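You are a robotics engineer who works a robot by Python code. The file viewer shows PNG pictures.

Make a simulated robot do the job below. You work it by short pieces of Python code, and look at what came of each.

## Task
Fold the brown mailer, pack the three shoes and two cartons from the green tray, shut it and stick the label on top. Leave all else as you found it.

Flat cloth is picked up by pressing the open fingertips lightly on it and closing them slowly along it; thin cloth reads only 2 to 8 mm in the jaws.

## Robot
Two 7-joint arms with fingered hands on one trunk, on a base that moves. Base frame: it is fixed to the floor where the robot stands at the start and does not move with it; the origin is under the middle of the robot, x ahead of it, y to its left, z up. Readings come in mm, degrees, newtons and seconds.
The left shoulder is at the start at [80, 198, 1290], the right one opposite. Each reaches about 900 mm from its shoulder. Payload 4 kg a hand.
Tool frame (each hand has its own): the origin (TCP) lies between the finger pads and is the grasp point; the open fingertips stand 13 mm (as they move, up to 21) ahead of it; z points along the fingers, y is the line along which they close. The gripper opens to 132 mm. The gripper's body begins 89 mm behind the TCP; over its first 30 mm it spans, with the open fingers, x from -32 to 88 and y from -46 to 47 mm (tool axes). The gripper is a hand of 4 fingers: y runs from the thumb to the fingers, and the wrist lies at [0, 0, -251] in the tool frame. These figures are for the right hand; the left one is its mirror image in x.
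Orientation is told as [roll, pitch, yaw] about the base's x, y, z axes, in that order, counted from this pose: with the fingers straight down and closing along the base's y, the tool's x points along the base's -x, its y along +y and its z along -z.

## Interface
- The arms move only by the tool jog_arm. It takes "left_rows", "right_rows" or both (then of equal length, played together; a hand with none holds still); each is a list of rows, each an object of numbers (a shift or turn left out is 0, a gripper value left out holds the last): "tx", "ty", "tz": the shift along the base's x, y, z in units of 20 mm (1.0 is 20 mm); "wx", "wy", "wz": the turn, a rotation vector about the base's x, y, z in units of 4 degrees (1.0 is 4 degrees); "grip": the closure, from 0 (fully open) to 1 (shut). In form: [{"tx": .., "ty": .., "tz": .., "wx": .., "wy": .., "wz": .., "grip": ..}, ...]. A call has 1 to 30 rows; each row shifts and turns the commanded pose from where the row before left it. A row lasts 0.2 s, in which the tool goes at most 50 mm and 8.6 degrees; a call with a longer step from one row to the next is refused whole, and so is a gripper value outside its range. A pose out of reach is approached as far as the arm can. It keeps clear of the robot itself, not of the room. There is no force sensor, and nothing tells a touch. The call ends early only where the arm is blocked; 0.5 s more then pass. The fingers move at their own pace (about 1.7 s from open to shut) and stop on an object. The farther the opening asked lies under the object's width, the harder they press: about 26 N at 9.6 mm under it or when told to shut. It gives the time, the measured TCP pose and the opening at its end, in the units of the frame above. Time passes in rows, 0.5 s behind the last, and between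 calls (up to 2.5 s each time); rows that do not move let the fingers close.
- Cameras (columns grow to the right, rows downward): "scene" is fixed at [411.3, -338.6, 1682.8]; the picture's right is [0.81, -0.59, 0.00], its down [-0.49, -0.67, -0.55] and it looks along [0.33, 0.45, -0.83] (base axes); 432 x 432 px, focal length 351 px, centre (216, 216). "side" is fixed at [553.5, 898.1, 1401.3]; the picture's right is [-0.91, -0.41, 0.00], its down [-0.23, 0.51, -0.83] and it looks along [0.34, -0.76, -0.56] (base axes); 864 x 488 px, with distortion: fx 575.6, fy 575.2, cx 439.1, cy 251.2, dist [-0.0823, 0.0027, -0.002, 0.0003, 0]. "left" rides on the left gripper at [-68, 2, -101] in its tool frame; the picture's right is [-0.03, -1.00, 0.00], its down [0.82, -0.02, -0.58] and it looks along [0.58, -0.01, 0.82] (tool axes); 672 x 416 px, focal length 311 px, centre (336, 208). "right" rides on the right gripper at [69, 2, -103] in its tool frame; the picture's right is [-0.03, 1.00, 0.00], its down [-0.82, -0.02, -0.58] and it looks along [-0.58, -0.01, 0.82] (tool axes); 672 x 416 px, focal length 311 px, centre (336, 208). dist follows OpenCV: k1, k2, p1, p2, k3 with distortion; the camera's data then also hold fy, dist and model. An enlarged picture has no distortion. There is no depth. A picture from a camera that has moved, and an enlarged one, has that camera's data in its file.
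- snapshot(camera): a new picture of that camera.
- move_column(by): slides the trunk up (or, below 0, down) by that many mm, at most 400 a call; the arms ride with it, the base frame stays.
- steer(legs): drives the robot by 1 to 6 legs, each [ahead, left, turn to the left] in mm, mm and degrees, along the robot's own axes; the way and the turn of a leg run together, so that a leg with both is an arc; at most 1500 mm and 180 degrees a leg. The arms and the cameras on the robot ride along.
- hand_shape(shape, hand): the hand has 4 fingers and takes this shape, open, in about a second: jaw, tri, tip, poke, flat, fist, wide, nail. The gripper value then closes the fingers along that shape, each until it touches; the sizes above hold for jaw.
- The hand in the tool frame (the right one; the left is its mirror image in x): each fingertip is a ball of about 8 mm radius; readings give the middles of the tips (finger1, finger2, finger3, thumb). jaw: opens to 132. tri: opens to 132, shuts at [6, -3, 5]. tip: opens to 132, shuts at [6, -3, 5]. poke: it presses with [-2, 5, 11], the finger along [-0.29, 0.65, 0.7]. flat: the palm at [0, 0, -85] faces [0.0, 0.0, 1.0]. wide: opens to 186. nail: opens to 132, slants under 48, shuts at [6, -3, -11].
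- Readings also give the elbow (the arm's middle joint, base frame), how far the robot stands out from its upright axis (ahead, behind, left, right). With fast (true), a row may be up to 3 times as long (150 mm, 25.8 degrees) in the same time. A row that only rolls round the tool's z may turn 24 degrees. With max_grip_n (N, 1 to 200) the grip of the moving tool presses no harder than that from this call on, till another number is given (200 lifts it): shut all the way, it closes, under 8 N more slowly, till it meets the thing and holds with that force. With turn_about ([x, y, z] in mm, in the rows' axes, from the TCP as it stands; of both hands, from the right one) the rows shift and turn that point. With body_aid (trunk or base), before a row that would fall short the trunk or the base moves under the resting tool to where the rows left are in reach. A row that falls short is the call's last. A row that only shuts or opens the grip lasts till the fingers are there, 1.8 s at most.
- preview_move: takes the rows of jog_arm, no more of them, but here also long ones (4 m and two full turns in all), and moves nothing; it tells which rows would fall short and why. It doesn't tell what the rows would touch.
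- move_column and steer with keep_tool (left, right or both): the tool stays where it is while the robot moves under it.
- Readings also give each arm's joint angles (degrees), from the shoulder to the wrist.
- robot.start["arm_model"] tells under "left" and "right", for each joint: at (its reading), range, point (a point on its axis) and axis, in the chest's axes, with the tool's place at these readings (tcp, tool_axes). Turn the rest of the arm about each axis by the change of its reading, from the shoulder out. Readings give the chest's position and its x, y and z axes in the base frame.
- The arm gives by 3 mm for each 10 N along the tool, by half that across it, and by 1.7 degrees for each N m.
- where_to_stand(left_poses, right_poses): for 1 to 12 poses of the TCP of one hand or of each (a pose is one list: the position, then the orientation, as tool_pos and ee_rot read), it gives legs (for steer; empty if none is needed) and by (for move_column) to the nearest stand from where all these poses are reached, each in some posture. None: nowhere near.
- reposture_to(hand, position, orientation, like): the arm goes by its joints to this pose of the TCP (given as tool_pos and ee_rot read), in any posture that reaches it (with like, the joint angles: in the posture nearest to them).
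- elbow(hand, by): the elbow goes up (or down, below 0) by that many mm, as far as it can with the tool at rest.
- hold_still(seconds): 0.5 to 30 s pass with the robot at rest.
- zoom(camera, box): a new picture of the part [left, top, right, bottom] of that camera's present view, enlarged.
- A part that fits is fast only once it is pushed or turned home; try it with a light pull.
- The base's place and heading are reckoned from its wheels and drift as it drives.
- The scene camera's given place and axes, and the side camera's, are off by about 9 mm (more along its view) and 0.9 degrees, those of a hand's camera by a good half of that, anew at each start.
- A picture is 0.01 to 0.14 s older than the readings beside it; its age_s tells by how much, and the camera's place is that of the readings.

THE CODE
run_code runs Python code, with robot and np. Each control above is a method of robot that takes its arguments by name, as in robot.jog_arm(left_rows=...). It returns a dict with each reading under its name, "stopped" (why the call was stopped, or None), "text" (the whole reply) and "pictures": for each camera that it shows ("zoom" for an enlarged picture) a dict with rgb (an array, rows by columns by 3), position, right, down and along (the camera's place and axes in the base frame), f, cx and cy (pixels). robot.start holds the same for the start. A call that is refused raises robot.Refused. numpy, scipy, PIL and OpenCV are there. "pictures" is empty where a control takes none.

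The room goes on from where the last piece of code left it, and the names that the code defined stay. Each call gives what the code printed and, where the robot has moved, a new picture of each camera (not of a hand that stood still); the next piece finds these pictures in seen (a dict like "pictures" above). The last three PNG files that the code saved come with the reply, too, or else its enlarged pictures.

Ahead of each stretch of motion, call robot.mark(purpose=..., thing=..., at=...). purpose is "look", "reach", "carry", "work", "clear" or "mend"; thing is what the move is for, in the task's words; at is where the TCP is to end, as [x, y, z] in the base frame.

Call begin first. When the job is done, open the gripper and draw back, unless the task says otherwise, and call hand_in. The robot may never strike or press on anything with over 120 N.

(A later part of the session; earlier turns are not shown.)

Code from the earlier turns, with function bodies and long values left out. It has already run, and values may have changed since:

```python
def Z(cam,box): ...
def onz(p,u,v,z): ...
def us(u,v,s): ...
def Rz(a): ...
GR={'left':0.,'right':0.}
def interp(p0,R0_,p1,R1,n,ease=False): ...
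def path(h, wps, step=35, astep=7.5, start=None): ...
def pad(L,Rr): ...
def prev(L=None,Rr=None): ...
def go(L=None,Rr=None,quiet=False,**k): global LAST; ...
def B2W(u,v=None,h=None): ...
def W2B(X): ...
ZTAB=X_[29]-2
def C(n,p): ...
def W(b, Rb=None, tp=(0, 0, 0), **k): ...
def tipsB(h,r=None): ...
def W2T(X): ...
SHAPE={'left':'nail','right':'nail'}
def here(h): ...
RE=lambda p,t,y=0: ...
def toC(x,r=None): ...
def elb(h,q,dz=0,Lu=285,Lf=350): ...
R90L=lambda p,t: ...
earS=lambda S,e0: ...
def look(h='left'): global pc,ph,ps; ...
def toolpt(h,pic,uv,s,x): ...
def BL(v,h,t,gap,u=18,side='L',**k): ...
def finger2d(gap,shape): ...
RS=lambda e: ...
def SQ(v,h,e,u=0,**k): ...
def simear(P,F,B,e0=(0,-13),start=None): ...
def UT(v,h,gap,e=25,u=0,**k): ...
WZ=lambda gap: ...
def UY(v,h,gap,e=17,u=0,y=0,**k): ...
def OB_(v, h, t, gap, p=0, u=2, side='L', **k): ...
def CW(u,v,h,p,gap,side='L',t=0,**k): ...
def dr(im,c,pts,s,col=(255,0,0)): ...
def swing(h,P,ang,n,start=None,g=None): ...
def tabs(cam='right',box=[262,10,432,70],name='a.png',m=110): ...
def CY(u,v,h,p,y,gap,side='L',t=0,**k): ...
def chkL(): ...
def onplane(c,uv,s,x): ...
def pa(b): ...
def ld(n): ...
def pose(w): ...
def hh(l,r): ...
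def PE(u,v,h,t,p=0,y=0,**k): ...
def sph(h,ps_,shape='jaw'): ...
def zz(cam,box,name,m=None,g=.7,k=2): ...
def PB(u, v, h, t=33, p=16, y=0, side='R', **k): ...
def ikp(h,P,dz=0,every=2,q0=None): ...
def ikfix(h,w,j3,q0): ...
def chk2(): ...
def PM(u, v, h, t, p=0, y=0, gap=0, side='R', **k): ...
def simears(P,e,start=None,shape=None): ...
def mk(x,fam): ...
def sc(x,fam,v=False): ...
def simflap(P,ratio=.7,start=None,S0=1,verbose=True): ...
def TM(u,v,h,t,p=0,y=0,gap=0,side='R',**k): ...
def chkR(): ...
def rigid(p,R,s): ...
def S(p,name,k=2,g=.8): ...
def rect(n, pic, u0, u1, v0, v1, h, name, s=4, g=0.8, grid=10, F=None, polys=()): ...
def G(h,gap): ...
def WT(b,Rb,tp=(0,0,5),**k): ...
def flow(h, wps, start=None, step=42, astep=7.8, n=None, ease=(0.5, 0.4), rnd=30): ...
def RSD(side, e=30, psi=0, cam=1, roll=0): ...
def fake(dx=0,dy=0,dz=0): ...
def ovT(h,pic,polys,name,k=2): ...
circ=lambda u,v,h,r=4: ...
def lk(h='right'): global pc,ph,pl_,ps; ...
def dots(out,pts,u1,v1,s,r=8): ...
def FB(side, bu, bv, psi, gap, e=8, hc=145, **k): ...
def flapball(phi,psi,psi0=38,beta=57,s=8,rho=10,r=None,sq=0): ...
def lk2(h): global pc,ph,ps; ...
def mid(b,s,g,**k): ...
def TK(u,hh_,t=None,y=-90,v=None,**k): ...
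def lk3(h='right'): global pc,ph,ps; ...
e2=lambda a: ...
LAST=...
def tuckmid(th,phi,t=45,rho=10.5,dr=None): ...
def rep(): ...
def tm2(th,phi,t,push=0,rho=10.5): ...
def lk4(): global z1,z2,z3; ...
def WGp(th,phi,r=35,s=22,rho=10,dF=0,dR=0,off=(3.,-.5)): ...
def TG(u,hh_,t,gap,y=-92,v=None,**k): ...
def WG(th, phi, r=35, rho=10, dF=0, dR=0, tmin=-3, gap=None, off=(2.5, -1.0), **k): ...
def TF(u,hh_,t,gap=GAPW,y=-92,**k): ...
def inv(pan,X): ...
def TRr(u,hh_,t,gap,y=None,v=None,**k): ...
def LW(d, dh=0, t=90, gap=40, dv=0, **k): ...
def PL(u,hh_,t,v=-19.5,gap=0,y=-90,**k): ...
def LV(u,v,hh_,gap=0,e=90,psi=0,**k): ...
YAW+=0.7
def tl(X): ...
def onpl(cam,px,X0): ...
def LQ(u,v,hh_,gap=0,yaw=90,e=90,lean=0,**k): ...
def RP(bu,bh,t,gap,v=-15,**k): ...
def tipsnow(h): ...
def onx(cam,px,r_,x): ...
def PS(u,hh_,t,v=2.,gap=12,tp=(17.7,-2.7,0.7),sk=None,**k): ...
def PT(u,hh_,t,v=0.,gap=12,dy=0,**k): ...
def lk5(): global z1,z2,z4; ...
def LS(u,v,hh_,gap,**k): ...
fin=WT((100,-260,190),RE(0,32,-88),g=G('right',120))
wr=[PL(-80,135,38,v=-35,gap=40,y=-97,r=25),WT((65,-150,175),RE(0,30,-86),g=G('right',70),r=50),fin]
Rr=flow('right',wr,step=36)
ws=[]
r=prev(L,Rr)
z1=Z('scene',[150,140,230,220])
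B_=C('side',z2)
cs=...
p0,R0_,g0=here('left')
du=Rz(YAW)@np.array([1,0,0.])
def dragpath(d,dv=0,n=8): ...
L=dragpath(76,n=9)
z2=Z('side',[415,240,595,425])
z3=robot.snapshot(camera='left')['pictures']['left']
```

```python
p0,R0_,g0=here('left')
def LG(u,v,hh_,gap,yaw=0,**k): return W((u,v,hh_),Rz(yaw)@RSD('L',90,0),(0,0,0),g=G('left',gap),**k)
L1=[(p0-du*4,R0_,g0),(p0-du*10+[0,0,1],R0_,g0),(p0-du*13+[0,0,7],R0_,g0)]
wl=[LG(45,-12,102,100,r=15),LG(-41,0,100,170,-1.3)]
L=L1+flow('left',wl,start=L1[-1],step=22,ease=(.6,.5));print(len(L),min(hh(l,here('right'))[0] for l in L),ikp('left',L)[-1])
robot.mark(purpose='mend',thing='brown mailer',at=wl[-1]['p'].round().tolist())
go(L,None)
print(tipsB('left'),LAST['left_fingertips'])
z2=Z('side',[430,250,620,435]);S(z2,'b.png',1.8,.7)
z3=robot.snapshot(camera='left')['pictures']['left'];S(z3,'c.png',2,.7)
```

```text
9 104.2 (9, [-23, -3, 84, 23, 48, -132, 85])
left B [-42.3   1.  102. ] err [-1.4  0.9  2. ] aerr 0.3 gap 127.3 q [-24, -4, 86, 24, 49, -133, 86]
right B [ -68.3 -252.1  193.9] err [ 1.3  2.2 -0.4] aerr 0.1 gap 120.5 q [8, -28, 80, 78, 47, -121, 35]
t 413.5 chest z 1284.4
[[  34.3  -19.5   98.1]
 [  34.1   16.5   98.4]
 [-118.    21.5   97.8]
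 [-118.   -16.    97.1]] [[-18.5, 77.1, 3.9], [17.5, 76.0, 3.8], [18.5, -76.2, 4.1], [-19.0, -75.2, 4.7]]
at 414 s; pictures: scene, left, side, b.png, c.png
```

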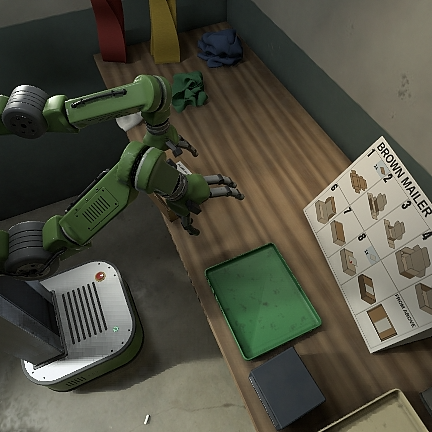

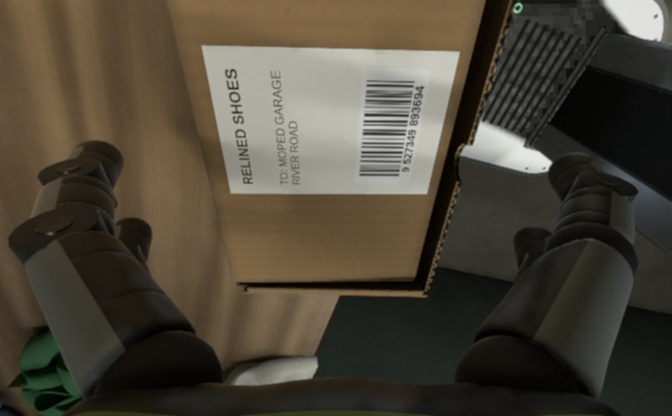

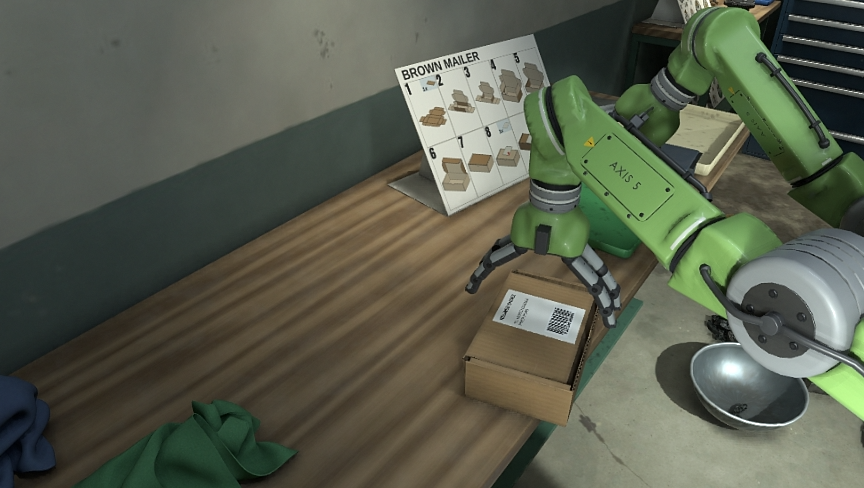

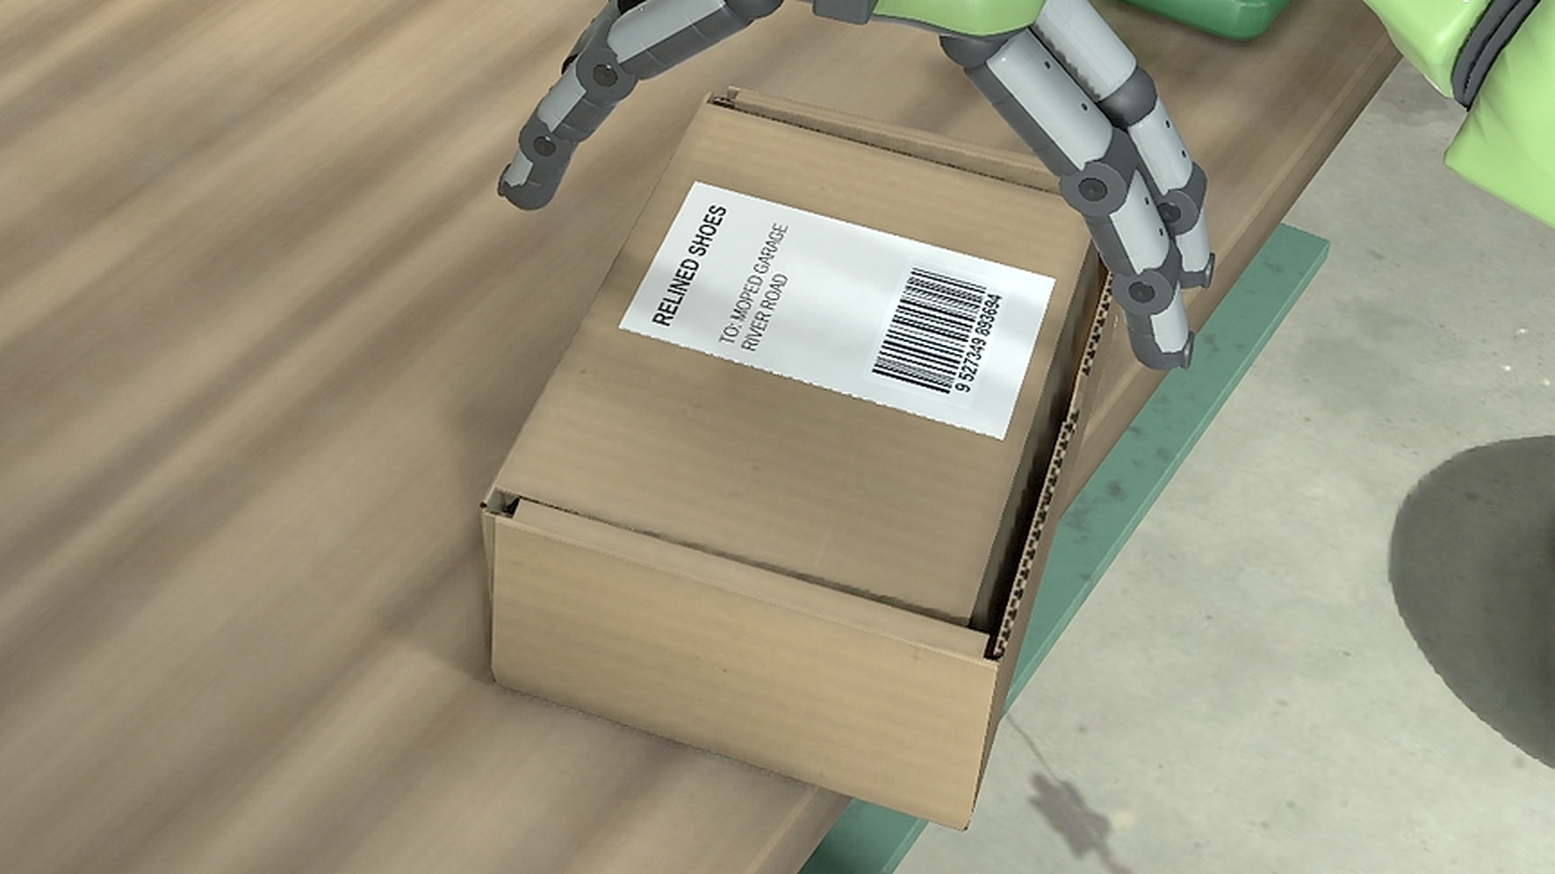

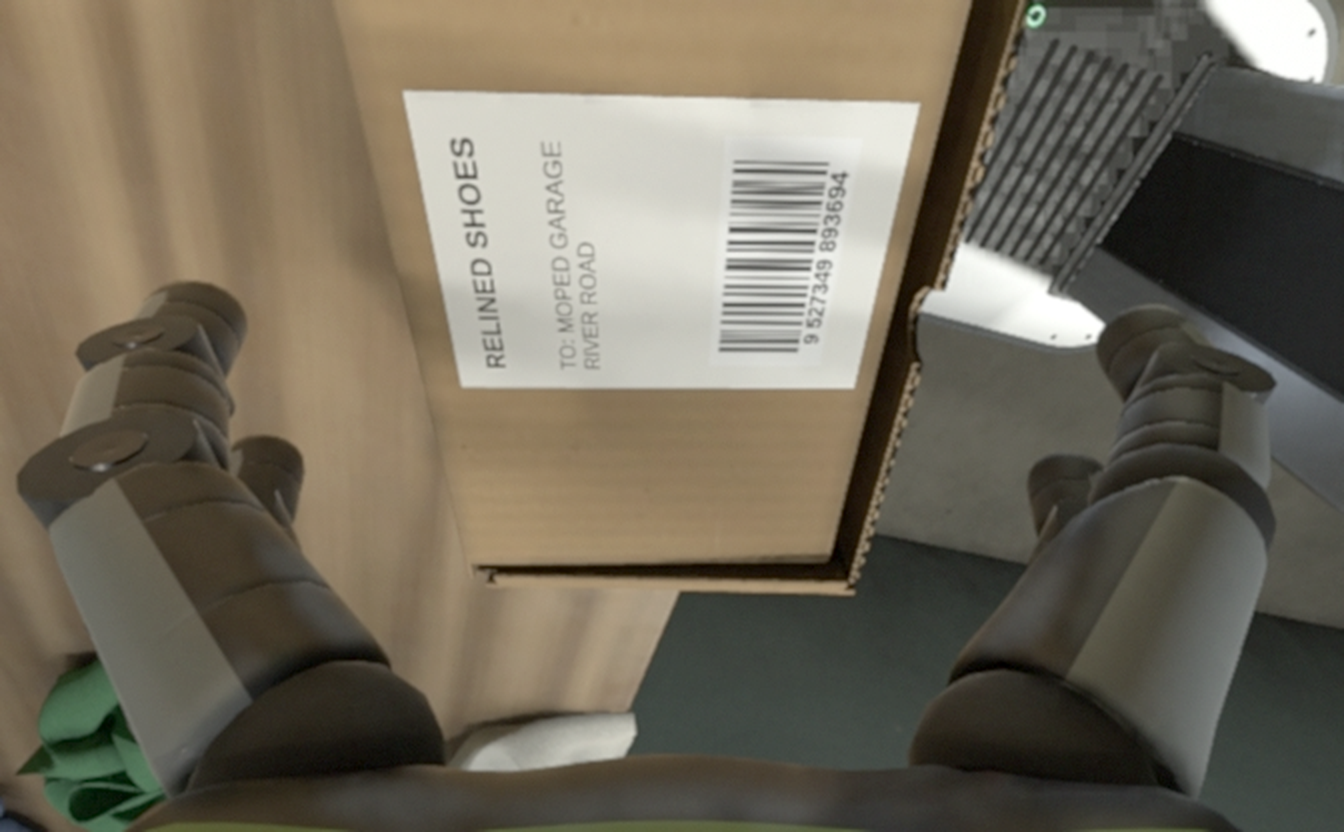

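```python
r1=robot.snapshot(camera='side'); r2=robot.snapshot(camera='left'); r3=robot.snapshot(camera='scene')
print(r3['text'])
from PIL import Image
Image.fromarray(r1['pictures']['side']['rgb']).save('a_side.png')
Image.fromarray(r2['pictures']['left']['rgb']).save('a_left.png')
Image.fromarray(r3['pictures']['scene']['rgb']).save('a_scene.png')
```

```text
taken
at 414 s; pictures: a_side.png, a_left.png, a_scene.png
```

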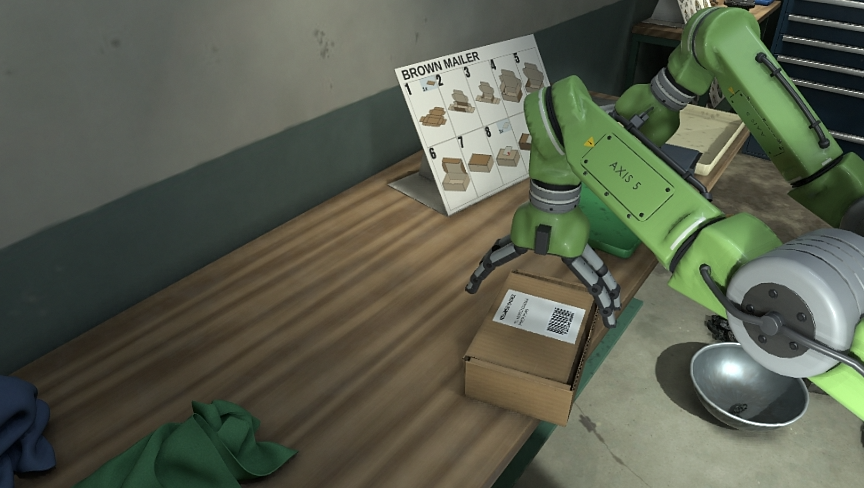

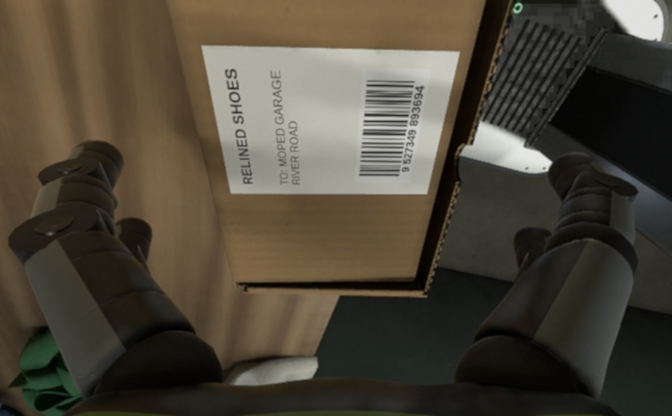

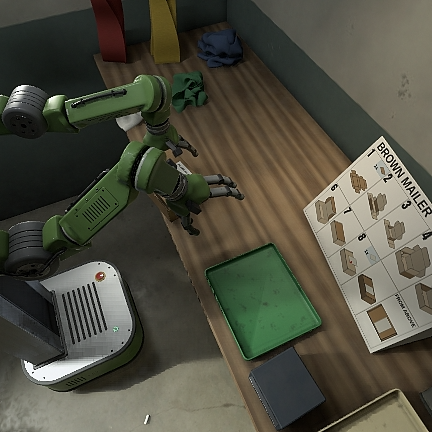

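```python
print(np.round(tipsB('left'),1))
print(SHAPE, GR)
pl=C('left',r2['pictures']['left'])
for nm,(x,y),h in [('front top near notch',(462,150),66),('front-left corner',(428,294),66),('back-left corner',(238,287),66),('lid front',(470,60),62),('front wall top far',(515,5),66),('back edge',(195,100),66),('back edge2',(168,5),66)]:
    print(nm,np.round(W2B(onz(pl,x,y,ZTAB+h)),1))
z=Z('side',[440,220,660,440]); S(z,'z1.png',1)
```

```text
[[  34.3  -19.5   98.1]
 [  34.1   16.5   98.4]
 [-118.    21.5   97.8]
 [-118.   -16.    97.1]]
{'left': 'wide', 'right': 'wide'} {'left': np.float64(0.08602150537634412), 'right': np.float64(0.3548387096774194)}
front top near notch [-109.1   -6.3   66. ]
front-left corner [-110.9  107.9   66. ]
back-left corner [ 27. 100.  66.]
lid front [-104.1  -48.8   62. ]
front wall top far [-115.7  -70.    66. ]
back edge [ 23.9 -31.8  66. ]
back edge2 [ 25.1 -69.6  66. ]
at 414 s; pictures: z1.png
```

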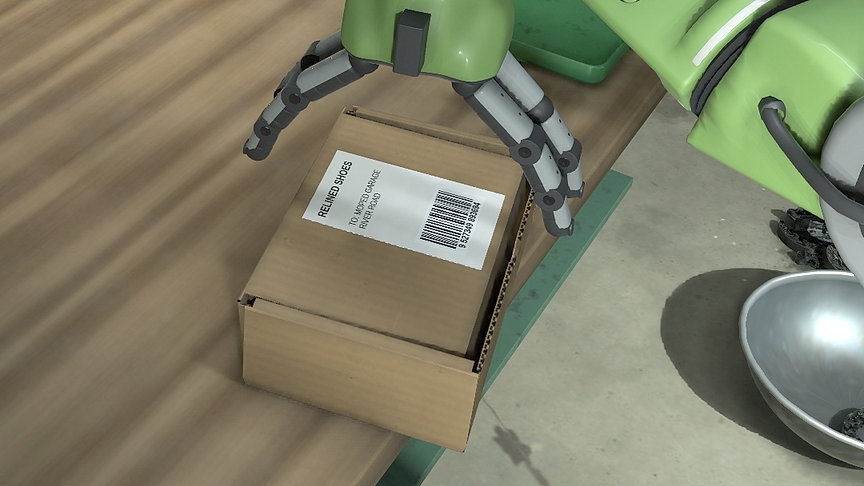

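```python
r=robot.hold_still(seconds=0.5); LAST=r
print(r['text'])
print(np.round(tipsB('left'),1))
for g_ in [(-41,0,50,170),(-41,0,50,130),(25,0,50,130),(25,0,110,170)]:
    print(g_, np.round(LG(*g_,-1.3)['p'],1))
print('T of B(-43.5,2)',W2T(B2W(-43.5,2,0)),'T of B(20,2)',W2T(B2W(20,2,0)))
for c in [(-67.5,108),(-67.5,-108),(67.5,108),(67.5,-108)]:
    print(c,[np.round(W2T(B2W(u0+c[0],c[1]+2,0))[:2]) for u0 in (-43.5,15,25)])
```

```text
time: 414.4
left_tool_pos: [695.3, 302.3, 921.7]
left_ee_rot: [0.0, 0.2, -88.8]
left_finger_gap: 171.7
left_shape: wide
left_fingertips: [[-17.5, 93.3, -7.5], [18.4, 92.3, -6.4], [17.8, -92.3, -7.0], [-19.0, -92.8, -8.0]]
left_joint angles: [-23.6, -3.9, 85.7, 23.5, 49.0, -133.3, 86.1]
left_elbow: [447.6, 481.1, 1127.4]
right_tool_pos: [680.9, 48.3, 1013.6]
right_ee_rot: [32.0, 0.1, -100.6]
right_finger_gap: 120.5
right_shape: wide
right_fingertips: [[18.2, 68.2, 5.0], [-17.5, 67.9, 5.3], [-18.5, -68.0, 5.9], [18.4, -68.5, 5.1]]
right_joint angles: [7.7, -27.7, 79.5, 77.9, 46.7, -121.2, 34.6]
right_elbow: [304.3, 160.8, 1059.3]
trunk travel left (down, up): [-697.0, 143.0]
robot x, y, heading: [197.3, 396.1, -12.1]
stands out: [618.0, 275.0, 286.0, 304.0]
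chest position: [198.6, 395.9, 1284.4]
chest axes: [[0.9776, -0.2105, -0.002], [0.2105, 0.9776, 0.0006], [0.0019, -0.001, 1.0]]
[[  50.9  -18.8  109.3]
 [  50.8   17.1  108.3]
 [-133.7   21.2  108.9]
 [-135.2  -15.5  109.8]]
(-41, 0, 50, 170) [696.3 301.3 869.8]
(-41, 0, 50, 130) [696.3 301.3 869.8]
(25, 0, 50, 130) [762.2 304.3 869.8]
(25, 0, 110, 170) [762.2 304.3 929.8]
T of B(-43.5,2) [54.7 -6.1 -0. ] T of B(20,2) [115.9  10.8  -0. ]
(-67.5, 108) [array([-39.,  80.]), array([17., 96.]), array([27., 98.])]
(-67.5, -108) [array([  18., -128.]), array([  75., -113.]), array([  84., -110.])]
(67.5, 108) [array([ 91., 116.]), array([148., 131.]), array([157., 134.])]
(67.5, -108) [array([148., -92.]), array([205., -77.]), array([214., -74.])]
at 414 s; pictures: scene, left, side
```

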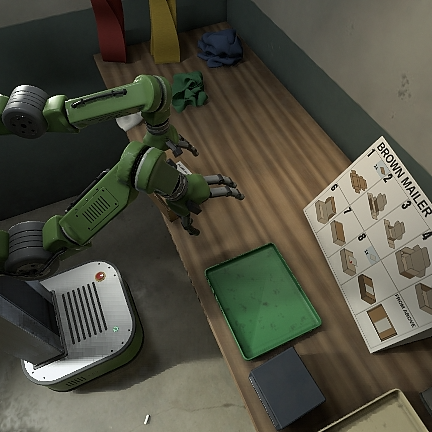

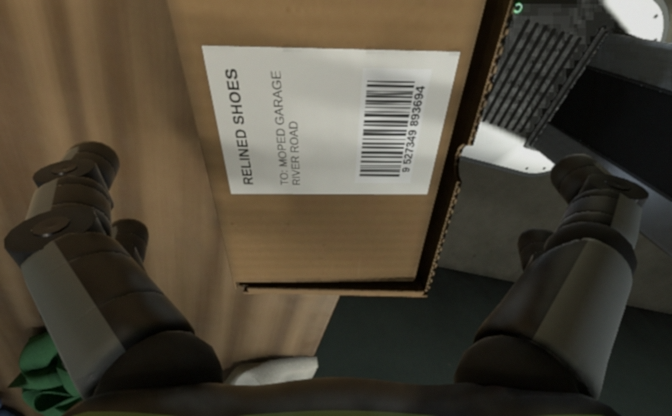

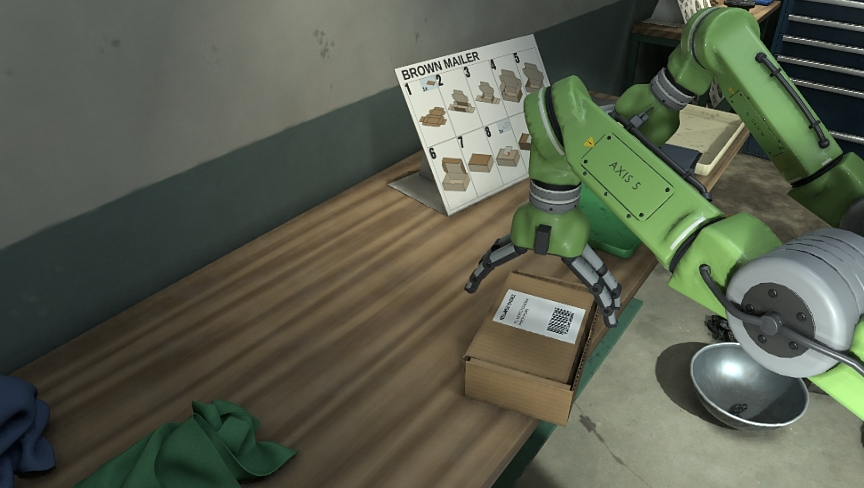

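```python
w1=LG(-41,0,49,168,-1.3); w2=LG(-42,0,49,130,-1.3)
P=flow('left',[w1],step=22)
P+=path('left',[dict(w2,n=5)],start=(P[-1][0],P[-1][1]))
# grip ramp for the second part starts from the first part's opening
g0,g1=w1['g'],w2['g']
P=P[:-5]+[(p,R,g0+(g1-g0)*(i+1)/5) for i,(p,R,_) in enumerate(P[-5:])]+[(w2['p'],w2['R'],g1)]*2
robot.mark(purpose='mend',thing='brown mailer (back wall and lid pushed home, box gripped to slide it off the table edge)',at=[float(x) for x in w2['p']])
r=go(P)
print(np.round(tipsB('left'),1))
z=Z('side',[440,240,660,440]); S(z,'z1.png',1)
```

```text
left B [-44.3   1.3  49.3] err [-2.4  1.2  0.3] aerr 0.3 gap 133.8 q [-24, -5, 79, 27, 44, -125, 81]
right B [ -68.3 -252.   193.7] err [ 1.3  2.3 -0.6] aerr 0.2 gap 120.5 q [8, -28, 80, 78, 47, -121, 35]
t 418.6 chest z 1284.3
[[  32.9  -18.7   46.1]
 [  34.3   16.9   45.6]
 [-123.3   21.5   48. ]
 [-122.8  -15.6   47. ]]
at 419 s; pictures: scene, left, side, z1.png
```

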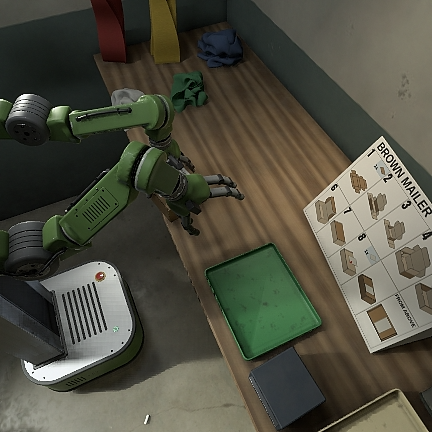

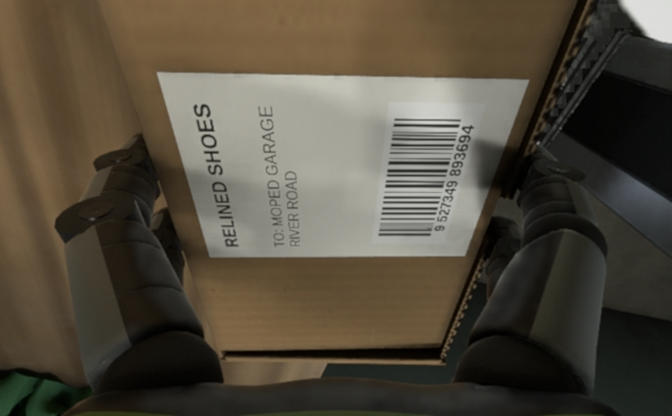

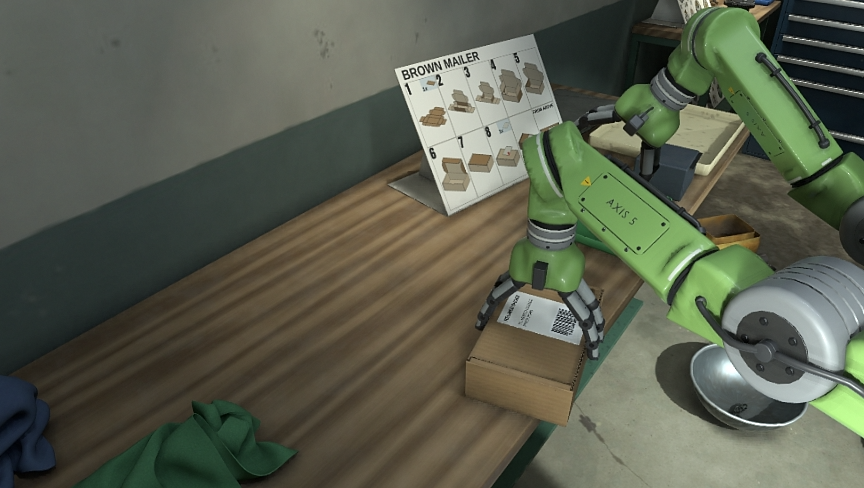

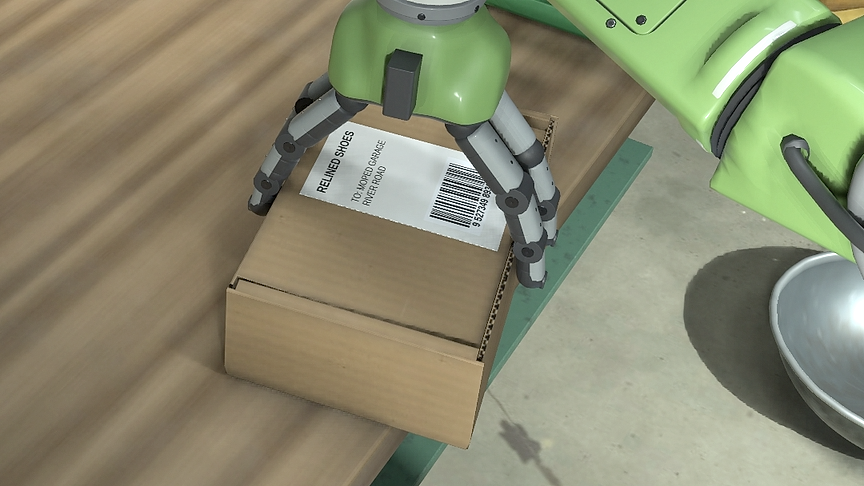

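```python
w3=LG(25,0,49,130,-1.3)
P=flow('left',[w3],step=12,ease=(.4,.4))
prev(P)
robot.mark(purpose='mend',thing='brown mailer (slid back from the table edge)',at=[float(x) for x in w3['p']])
r=go(P)
print(np.round(tipsB('left'),1))
z=Z('side',[410,220,630,420]); S(z,'z1.png',1)
```

```text
every row is in reach
left fingertips at the last pose, as now bent (base frame): [[838.0, 289.0, 868.0], [838.0, 325.0, 868.0], [682.0, 322.0, 869.0], [682.0, 285.0, 869.0]]
left B [24.8 -0.5 52.4] err [-0.2 -0.5  3.4] aerr 0.5 gap 129.1 q [-19, 14, 64, 20, 41, -121, 74]
right B [ -68.5 -252.3  193.8] err [ 1.1  2.  -0.5] aerr 0.2 gap 120.5 q [8, -28, 80, 78, 47, -121, 35]
t 420.5 chest z 1284.4
[[ 96.5 -20.4  46.6]
 [ 97.4  16.1  47.5]
 [-49.4  19.1  48.7]
 [-52.2 -17.2  49.3]]
at 421 s; pictures: scene, left, side, z1.png
```

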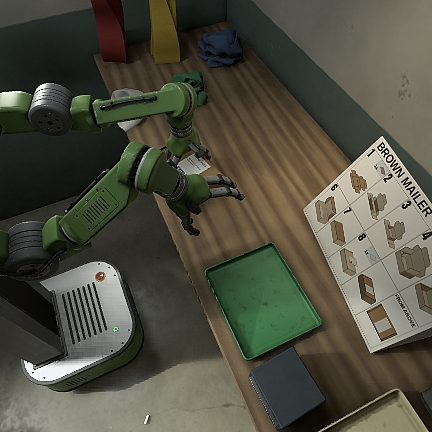

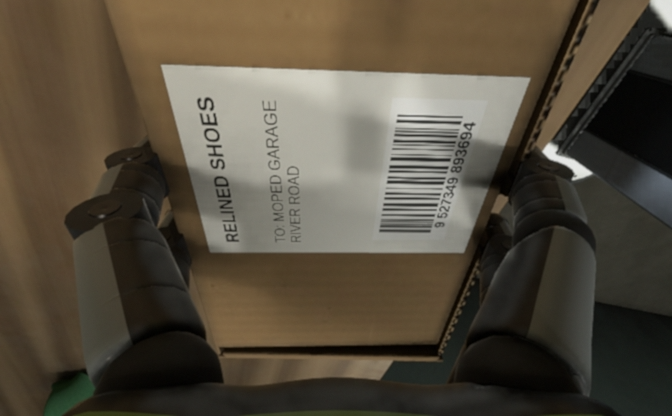

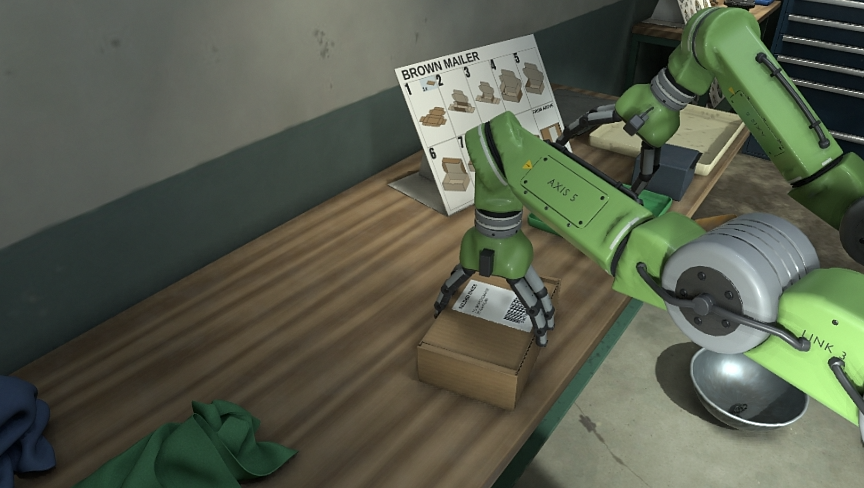

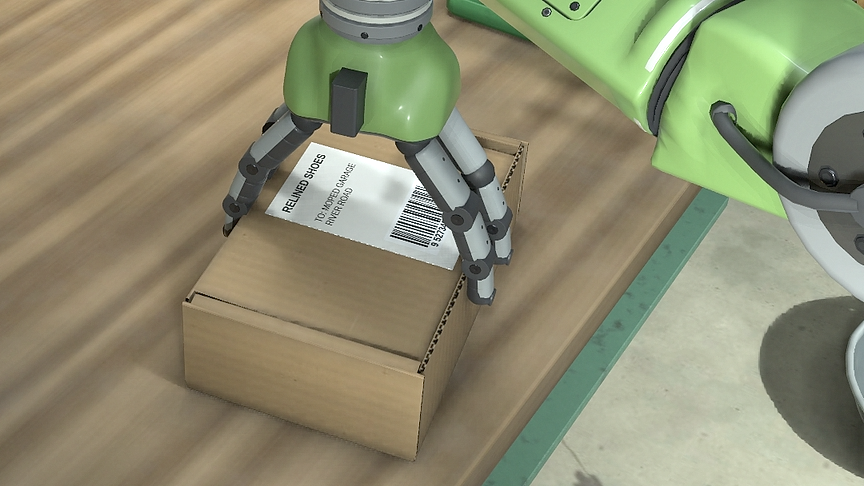

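```python
wo=LG(24,0,50,160,-1.3); wu=LG(23,-2,84,156,-1.3); wh=LS(21,-14,86,56)
P=path('left',[dict(wo,n=3),dict(wo,n=1)])
s=(P[-1][0],P[-1][1],P[-1][2])
P+=flow('left',[wu],start=s,step=16,ease=(.6,.8))
s=(P[-1][0],P[-1][1],P[-1][2])
P+=flow('left',[wh],start=s,n=6)
prev(P)
robot.mark(purpose='reach',thing='label',at=[float(x) for x in wh['p']])
r=go(P)
print(np.round(tipsB('left'),1))
z=Z('side',[400,220,620,420]); S(z,'z1.png',1)
```

```text
every row is in reach
left fingertips at the last pose, as now bent (base frame): [[830.0, 276.0, 910.0], [830.0, 312.0, 910.0], [682.0, 306.0, 906.0], [682.0, 269.0, 906.0]]
left B [ 17.9 -12.2  93.2] err [-3.   1.6  2.2] aerr 0.5 gap 73.6 q [-21, 13, 70, 18, 43, -125, 79]
right B [ -68.2 -252.4  193.9] err [ 1.4  1.9 -0.4] aerr 0.3 gap 120.5 q [8, -28, 80, 78, 47, -121, 35]
t 424.8 chest z 1284.4
[[ 56.  -30.4  87.3]
 [ 57.1   5.6  88.1]
 [-21.6   6.7  87.7]
 [-30.1 -30.7  85.7]]
at 425 s; pictures: scene, left, side, z1.png
```

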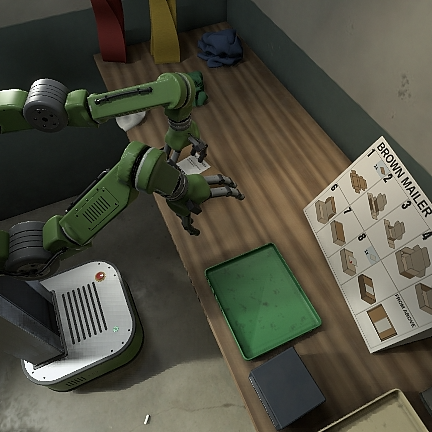

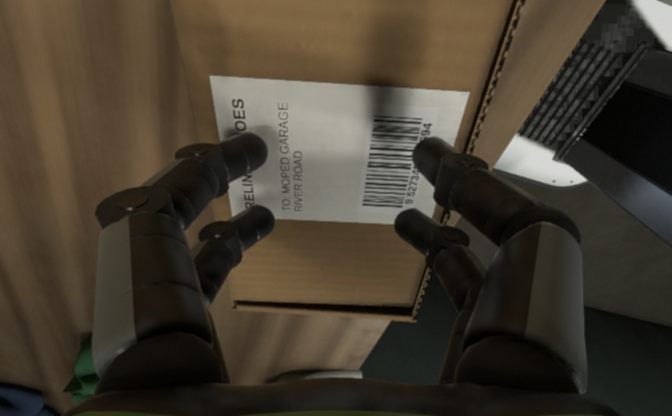

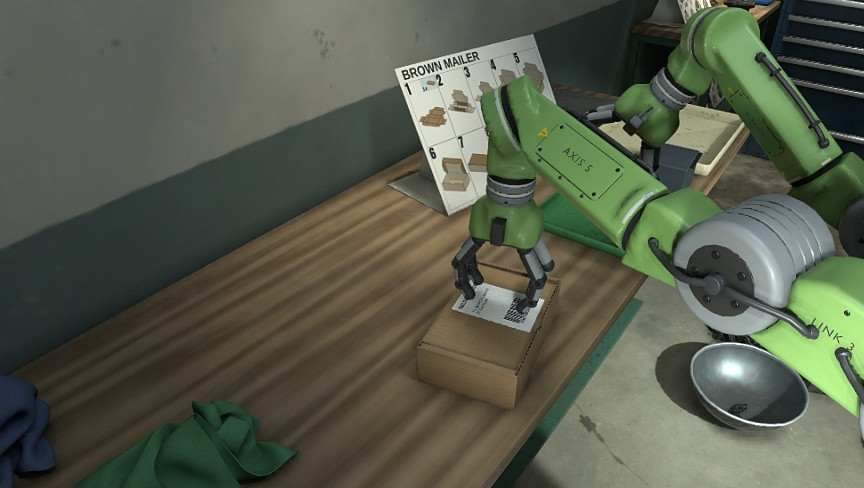

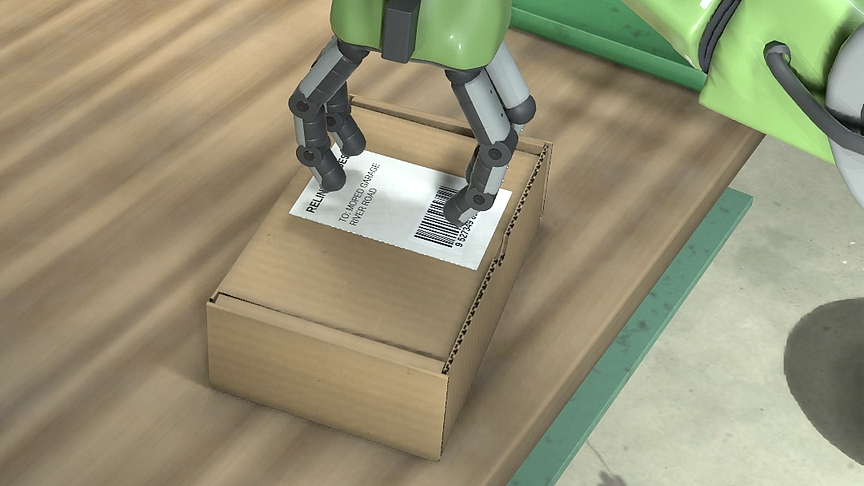

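```python
r=robot.hold_still(seconds=0.5); LAST=r
print(np.round(tipsB('left'),1)); print(r['left_finger_gap'], r['left_fingertips'])
pl=C('left',robot.snapshot(camera='left')['pictures']['left'])
for nm,(x,y),h in [('label far right',(208,75),65),('label near right',(470,91),62),('label near left',(437,225),62),('label far left',(231,220),65),('front-left corner',(416,320),66),('back-left corner',(232,309),66),('front wall far',(520,0),66)]:
    print(nm,np.round(W2B(onz(pl,x,y,ZTAB+h)),1))
S(pl,'l.png',1.6,.7)
```

```text
[[ 52.2 -30.9  88.7]
 [ 52.9   5.7  88.9]
 [-16.4   5.8  87.5]
 [-17.9 -30.9  85.7]]
53.9 [[-18.5, 34.1, 5.1], [18.1, 34.7, 5.2], [17.8, -34.7, 4.8], [-18.9, -36.0, 6.3]]
label far right [ 75.5 -57.4  65. ]
label near right [-39.  -53.3  62. ]
label near left [-40.2  22.2  62. ]
label far left [79.1 21.3 65. ]
front-left corner [-41.8 107.2  66. ]
back-left corner [ 92. 102.  66.]
front wall far [-47.  -87.1  66. ]
at 426 s; pictures: scene, left, side, l.png
```

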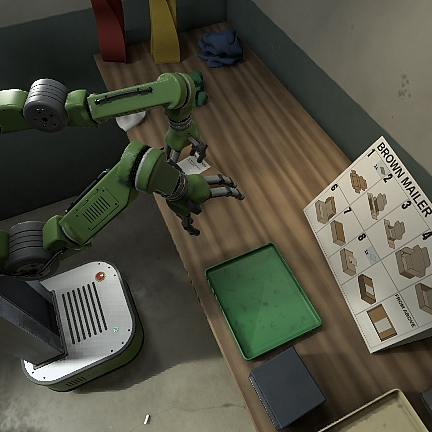

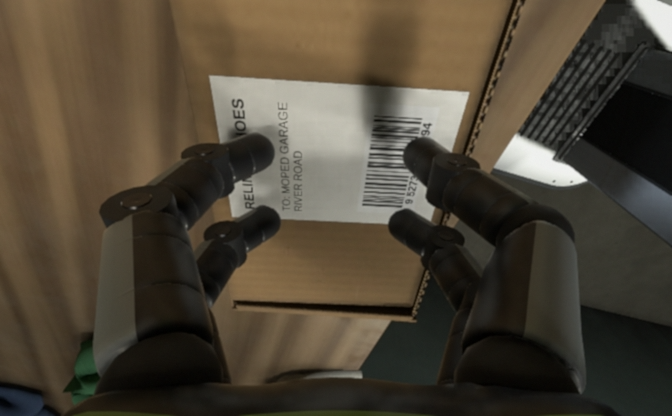

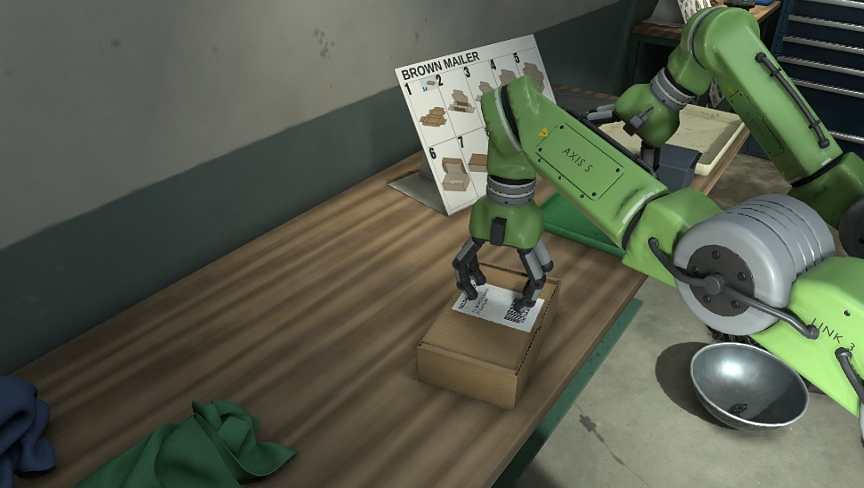

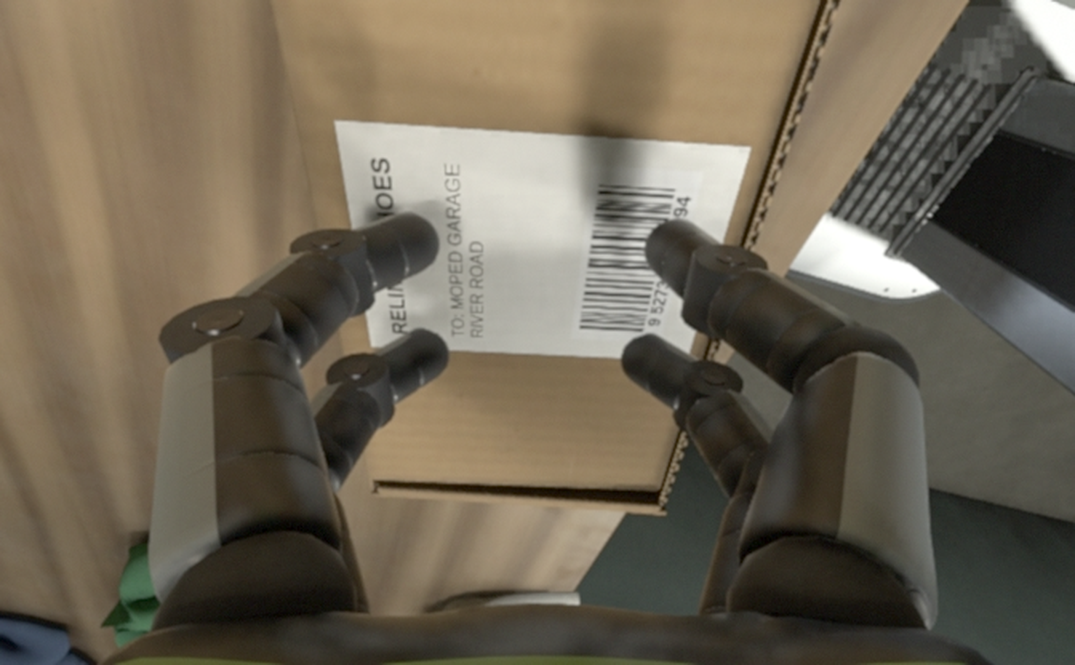

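```python
a1=LS(21.5,-18.5,77,56); a2=LS(21.5,-18.5,65,56)
P=path('left',[dict(a1,n=1),dict(a2,n=3),dict(a2,n=1)])
robot.mark(purpose='work',thing='label (pressed down)',at=[float(x) for x in a2['p']])
r=go(P)
print(np.round(tipsB('left'),1))
z=Z('side',[400,220,620,420]); S(z,'z1.png',1)
```

```text
left B [ 21.1 -17.   78.4] err [-0.3  1.5  8.4] aerr 0.4 gap 55.5 q [-21, 14, 66, 20, 41, -123, 78]
right B [ -68.7 -251.8  194.2] err [ 0.9  2.4 -0.1] aerr 0.2 gap 120.5 q [8, -28, 79, 78, 47, -121, 34]
t 427.1 chest z 1284.0
[[ 56.7 -35.7  74.4]
 [ 56.    1.   74.5]
 [-14.1   1.6  71.7]
 [-14.4 -34.2  71. ]]
at 427 s; pictures: scene, left, side, z1.png
```

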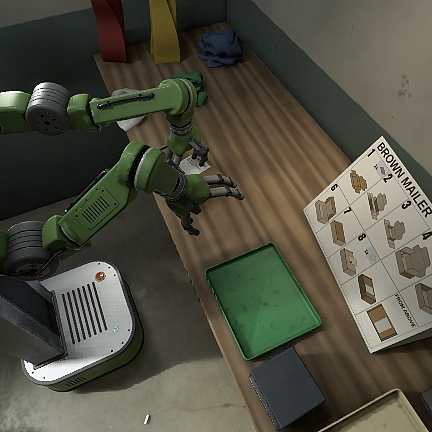

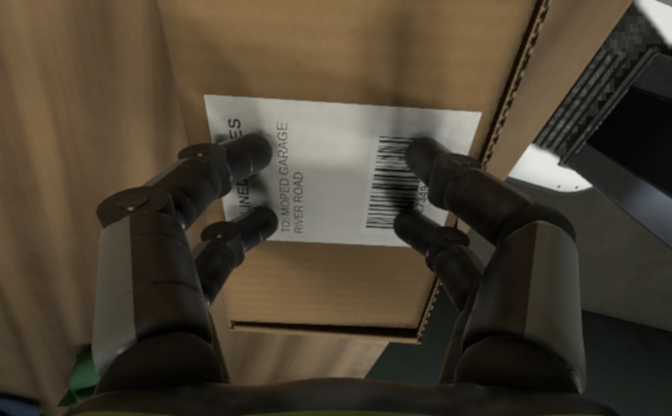

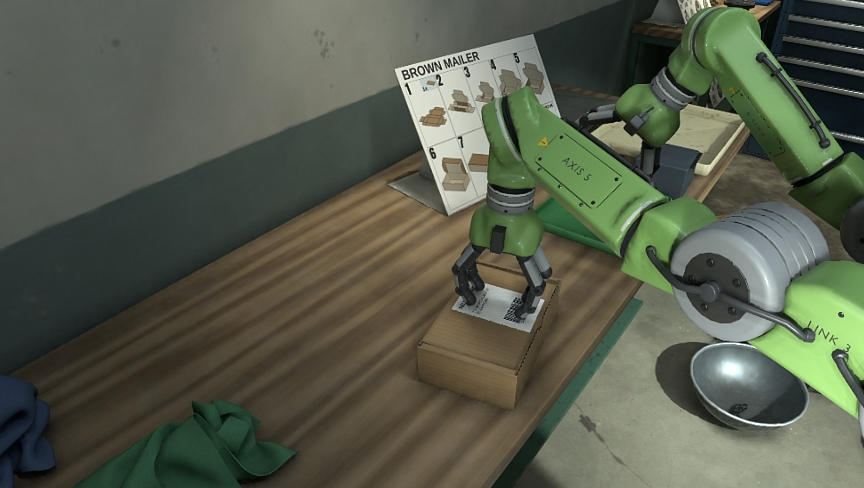

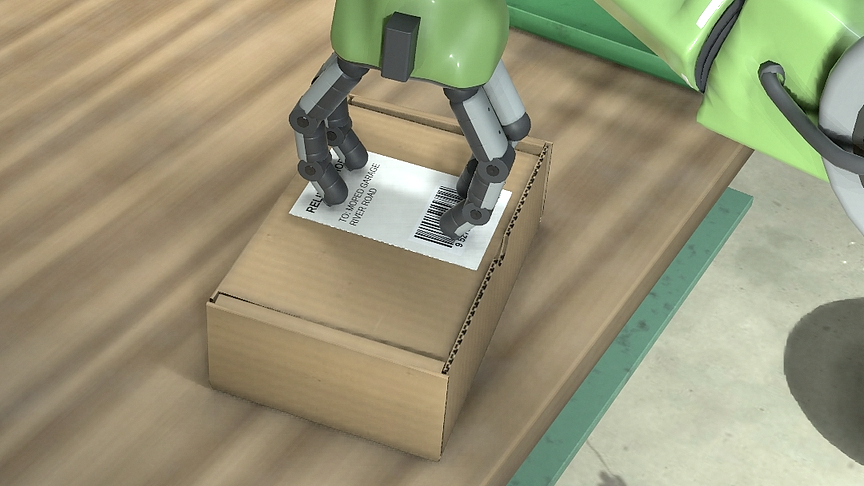

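```python
def chain(h,segs):
    P=[];s=here(h)
    for w,n in segs:
        for i,(a,b) in enumerate(interp(s[0],s[1],np.array(w['p'],float),w['R'],n)):
            P.append((a,b,s[2]+(w['g']-s[2])*(i+1)/n))
        s=P[-1]
    return P
segs=[(LS(21.5,-18.5,78,56),2),(LS(21,-25,82,56),1),(LS(20.5,-33,78,56),1),(LS(20.5,-33,65,56),3),(LS(20.5,-33,65,56),2),
      (LS(20.5,-33,78,56),2),(LS(20.5,-33,82,40),1),(LS(20.5,-33,82,10),2),(LS(20.5,-33,78,10),2),(LS(20.5,-33,65.5,10),3),(LS(20.5,-33,65.5,10),1)]
P=chain('left',segs)
robot.mark(purpose='work',thing='label (pressed down)',at=[float(x) for x in P[-1][0]])
r=go(P)
print(np.round(tipsB('left'),1))
z=Z('side',[400,220,620,420]); S(z,'z1.png',1)
```

```text
left B [ 20.3 -32.3  77.9] err [-0.2  0.7  7.4] aerr 0.5 gap 10.4 q [-22, 19, 62, 19, 42, -123, 79]
right B [ -68.8 -251.8  194.2] err [ 0.8  2.4 -0.1] aerr 0.2 gap 120.5 q [8, -28, 80, 77, 46, -121, 34]
t 431.6 chest z 1283.0
[[ 30.6 -50.2  73.8]
 [ 31.1 -14.4  74.3]
 [  8.2 -14.1  72.5]
 [  8.  -49.7  72.7]]
at 432 s; pictures: scene, left, side, z1.png
```

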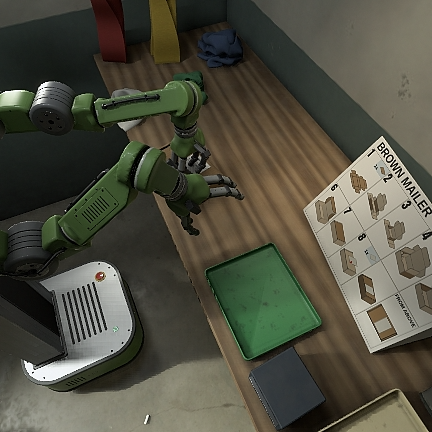

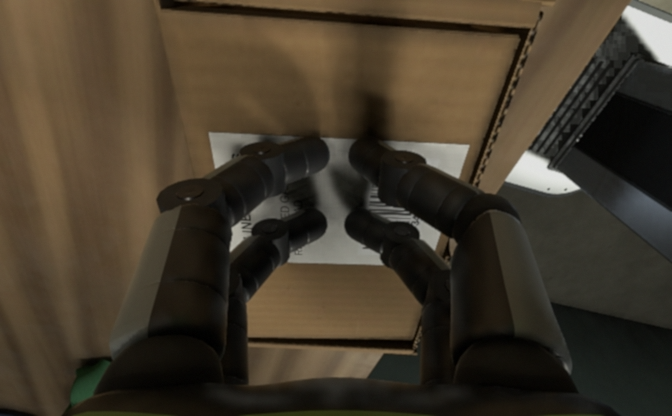

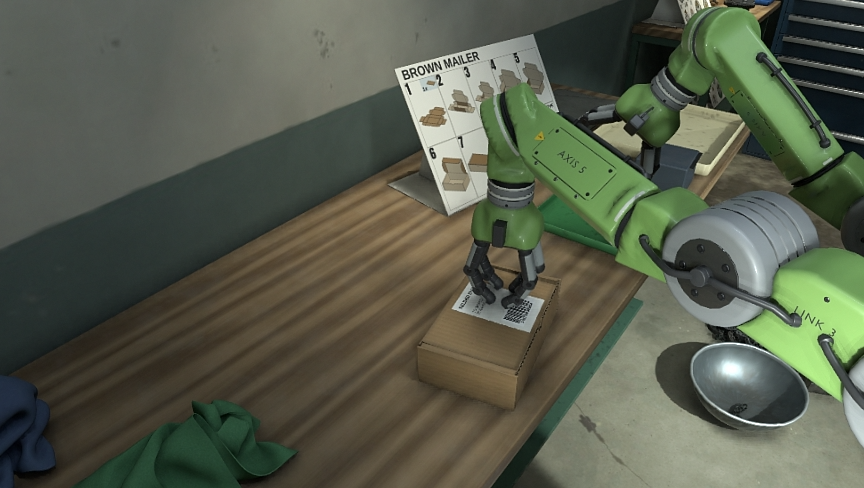

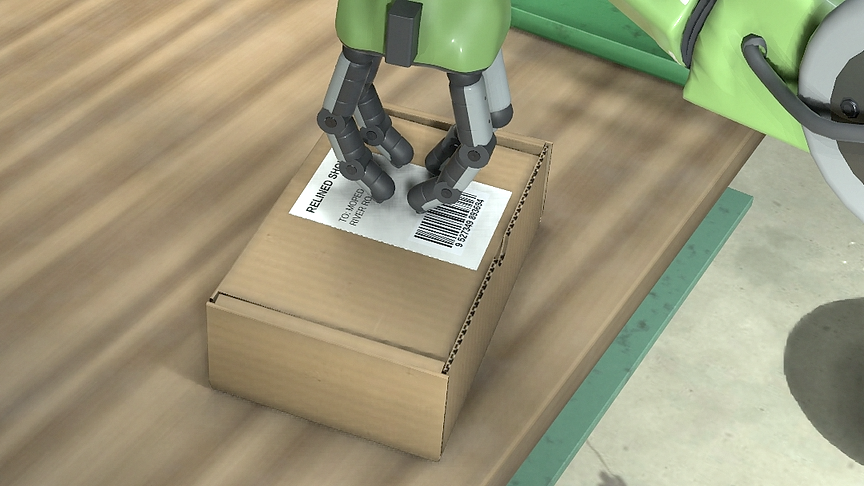

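```python
u1=LS(20.5,-33,95,12); u2=LV(-25,60,185,120)
P=flow('left',[dict(u1,r=12),u2],step=30,ease=(.3,.4))
prev(P)
robot.mark(purpose='clear',thing='brown mailer with label',at=[float(x) for x in u2['p']])
r=go(P)
z=Z('side',[400,230,620,420]); S(z,'z1.png',1)
zl=Z('left',[130,0,560,400]); S(zl,'z2.png',1.4,.7)
```

```text
every row is in reach
left fingertips at the last pose, as now bent (base frame): [[720.0, 345.0, 1008.0], [719.0, 381.0, 1008.0], [696.0, 380.0, 1007.0], [697.0, 344.0, 1007.0]]
left B [-26.5  60.  192.8] err [-1.5 -0.   2.8] aerr 0.4 gap 76.0 q [-16, -4, 97, 24, 69, -158, 100]
right B [ -67.8 -252.1  194.1] err [ 1.8  2.2 -0.2] aerr 0.2 gap 120.5 q [8, -27, 78, 78, 47, -122, 35]
t 433.5 chest z 1284.5
at 434 s; pictures: scene, left, side, z1.png, z2.png
```

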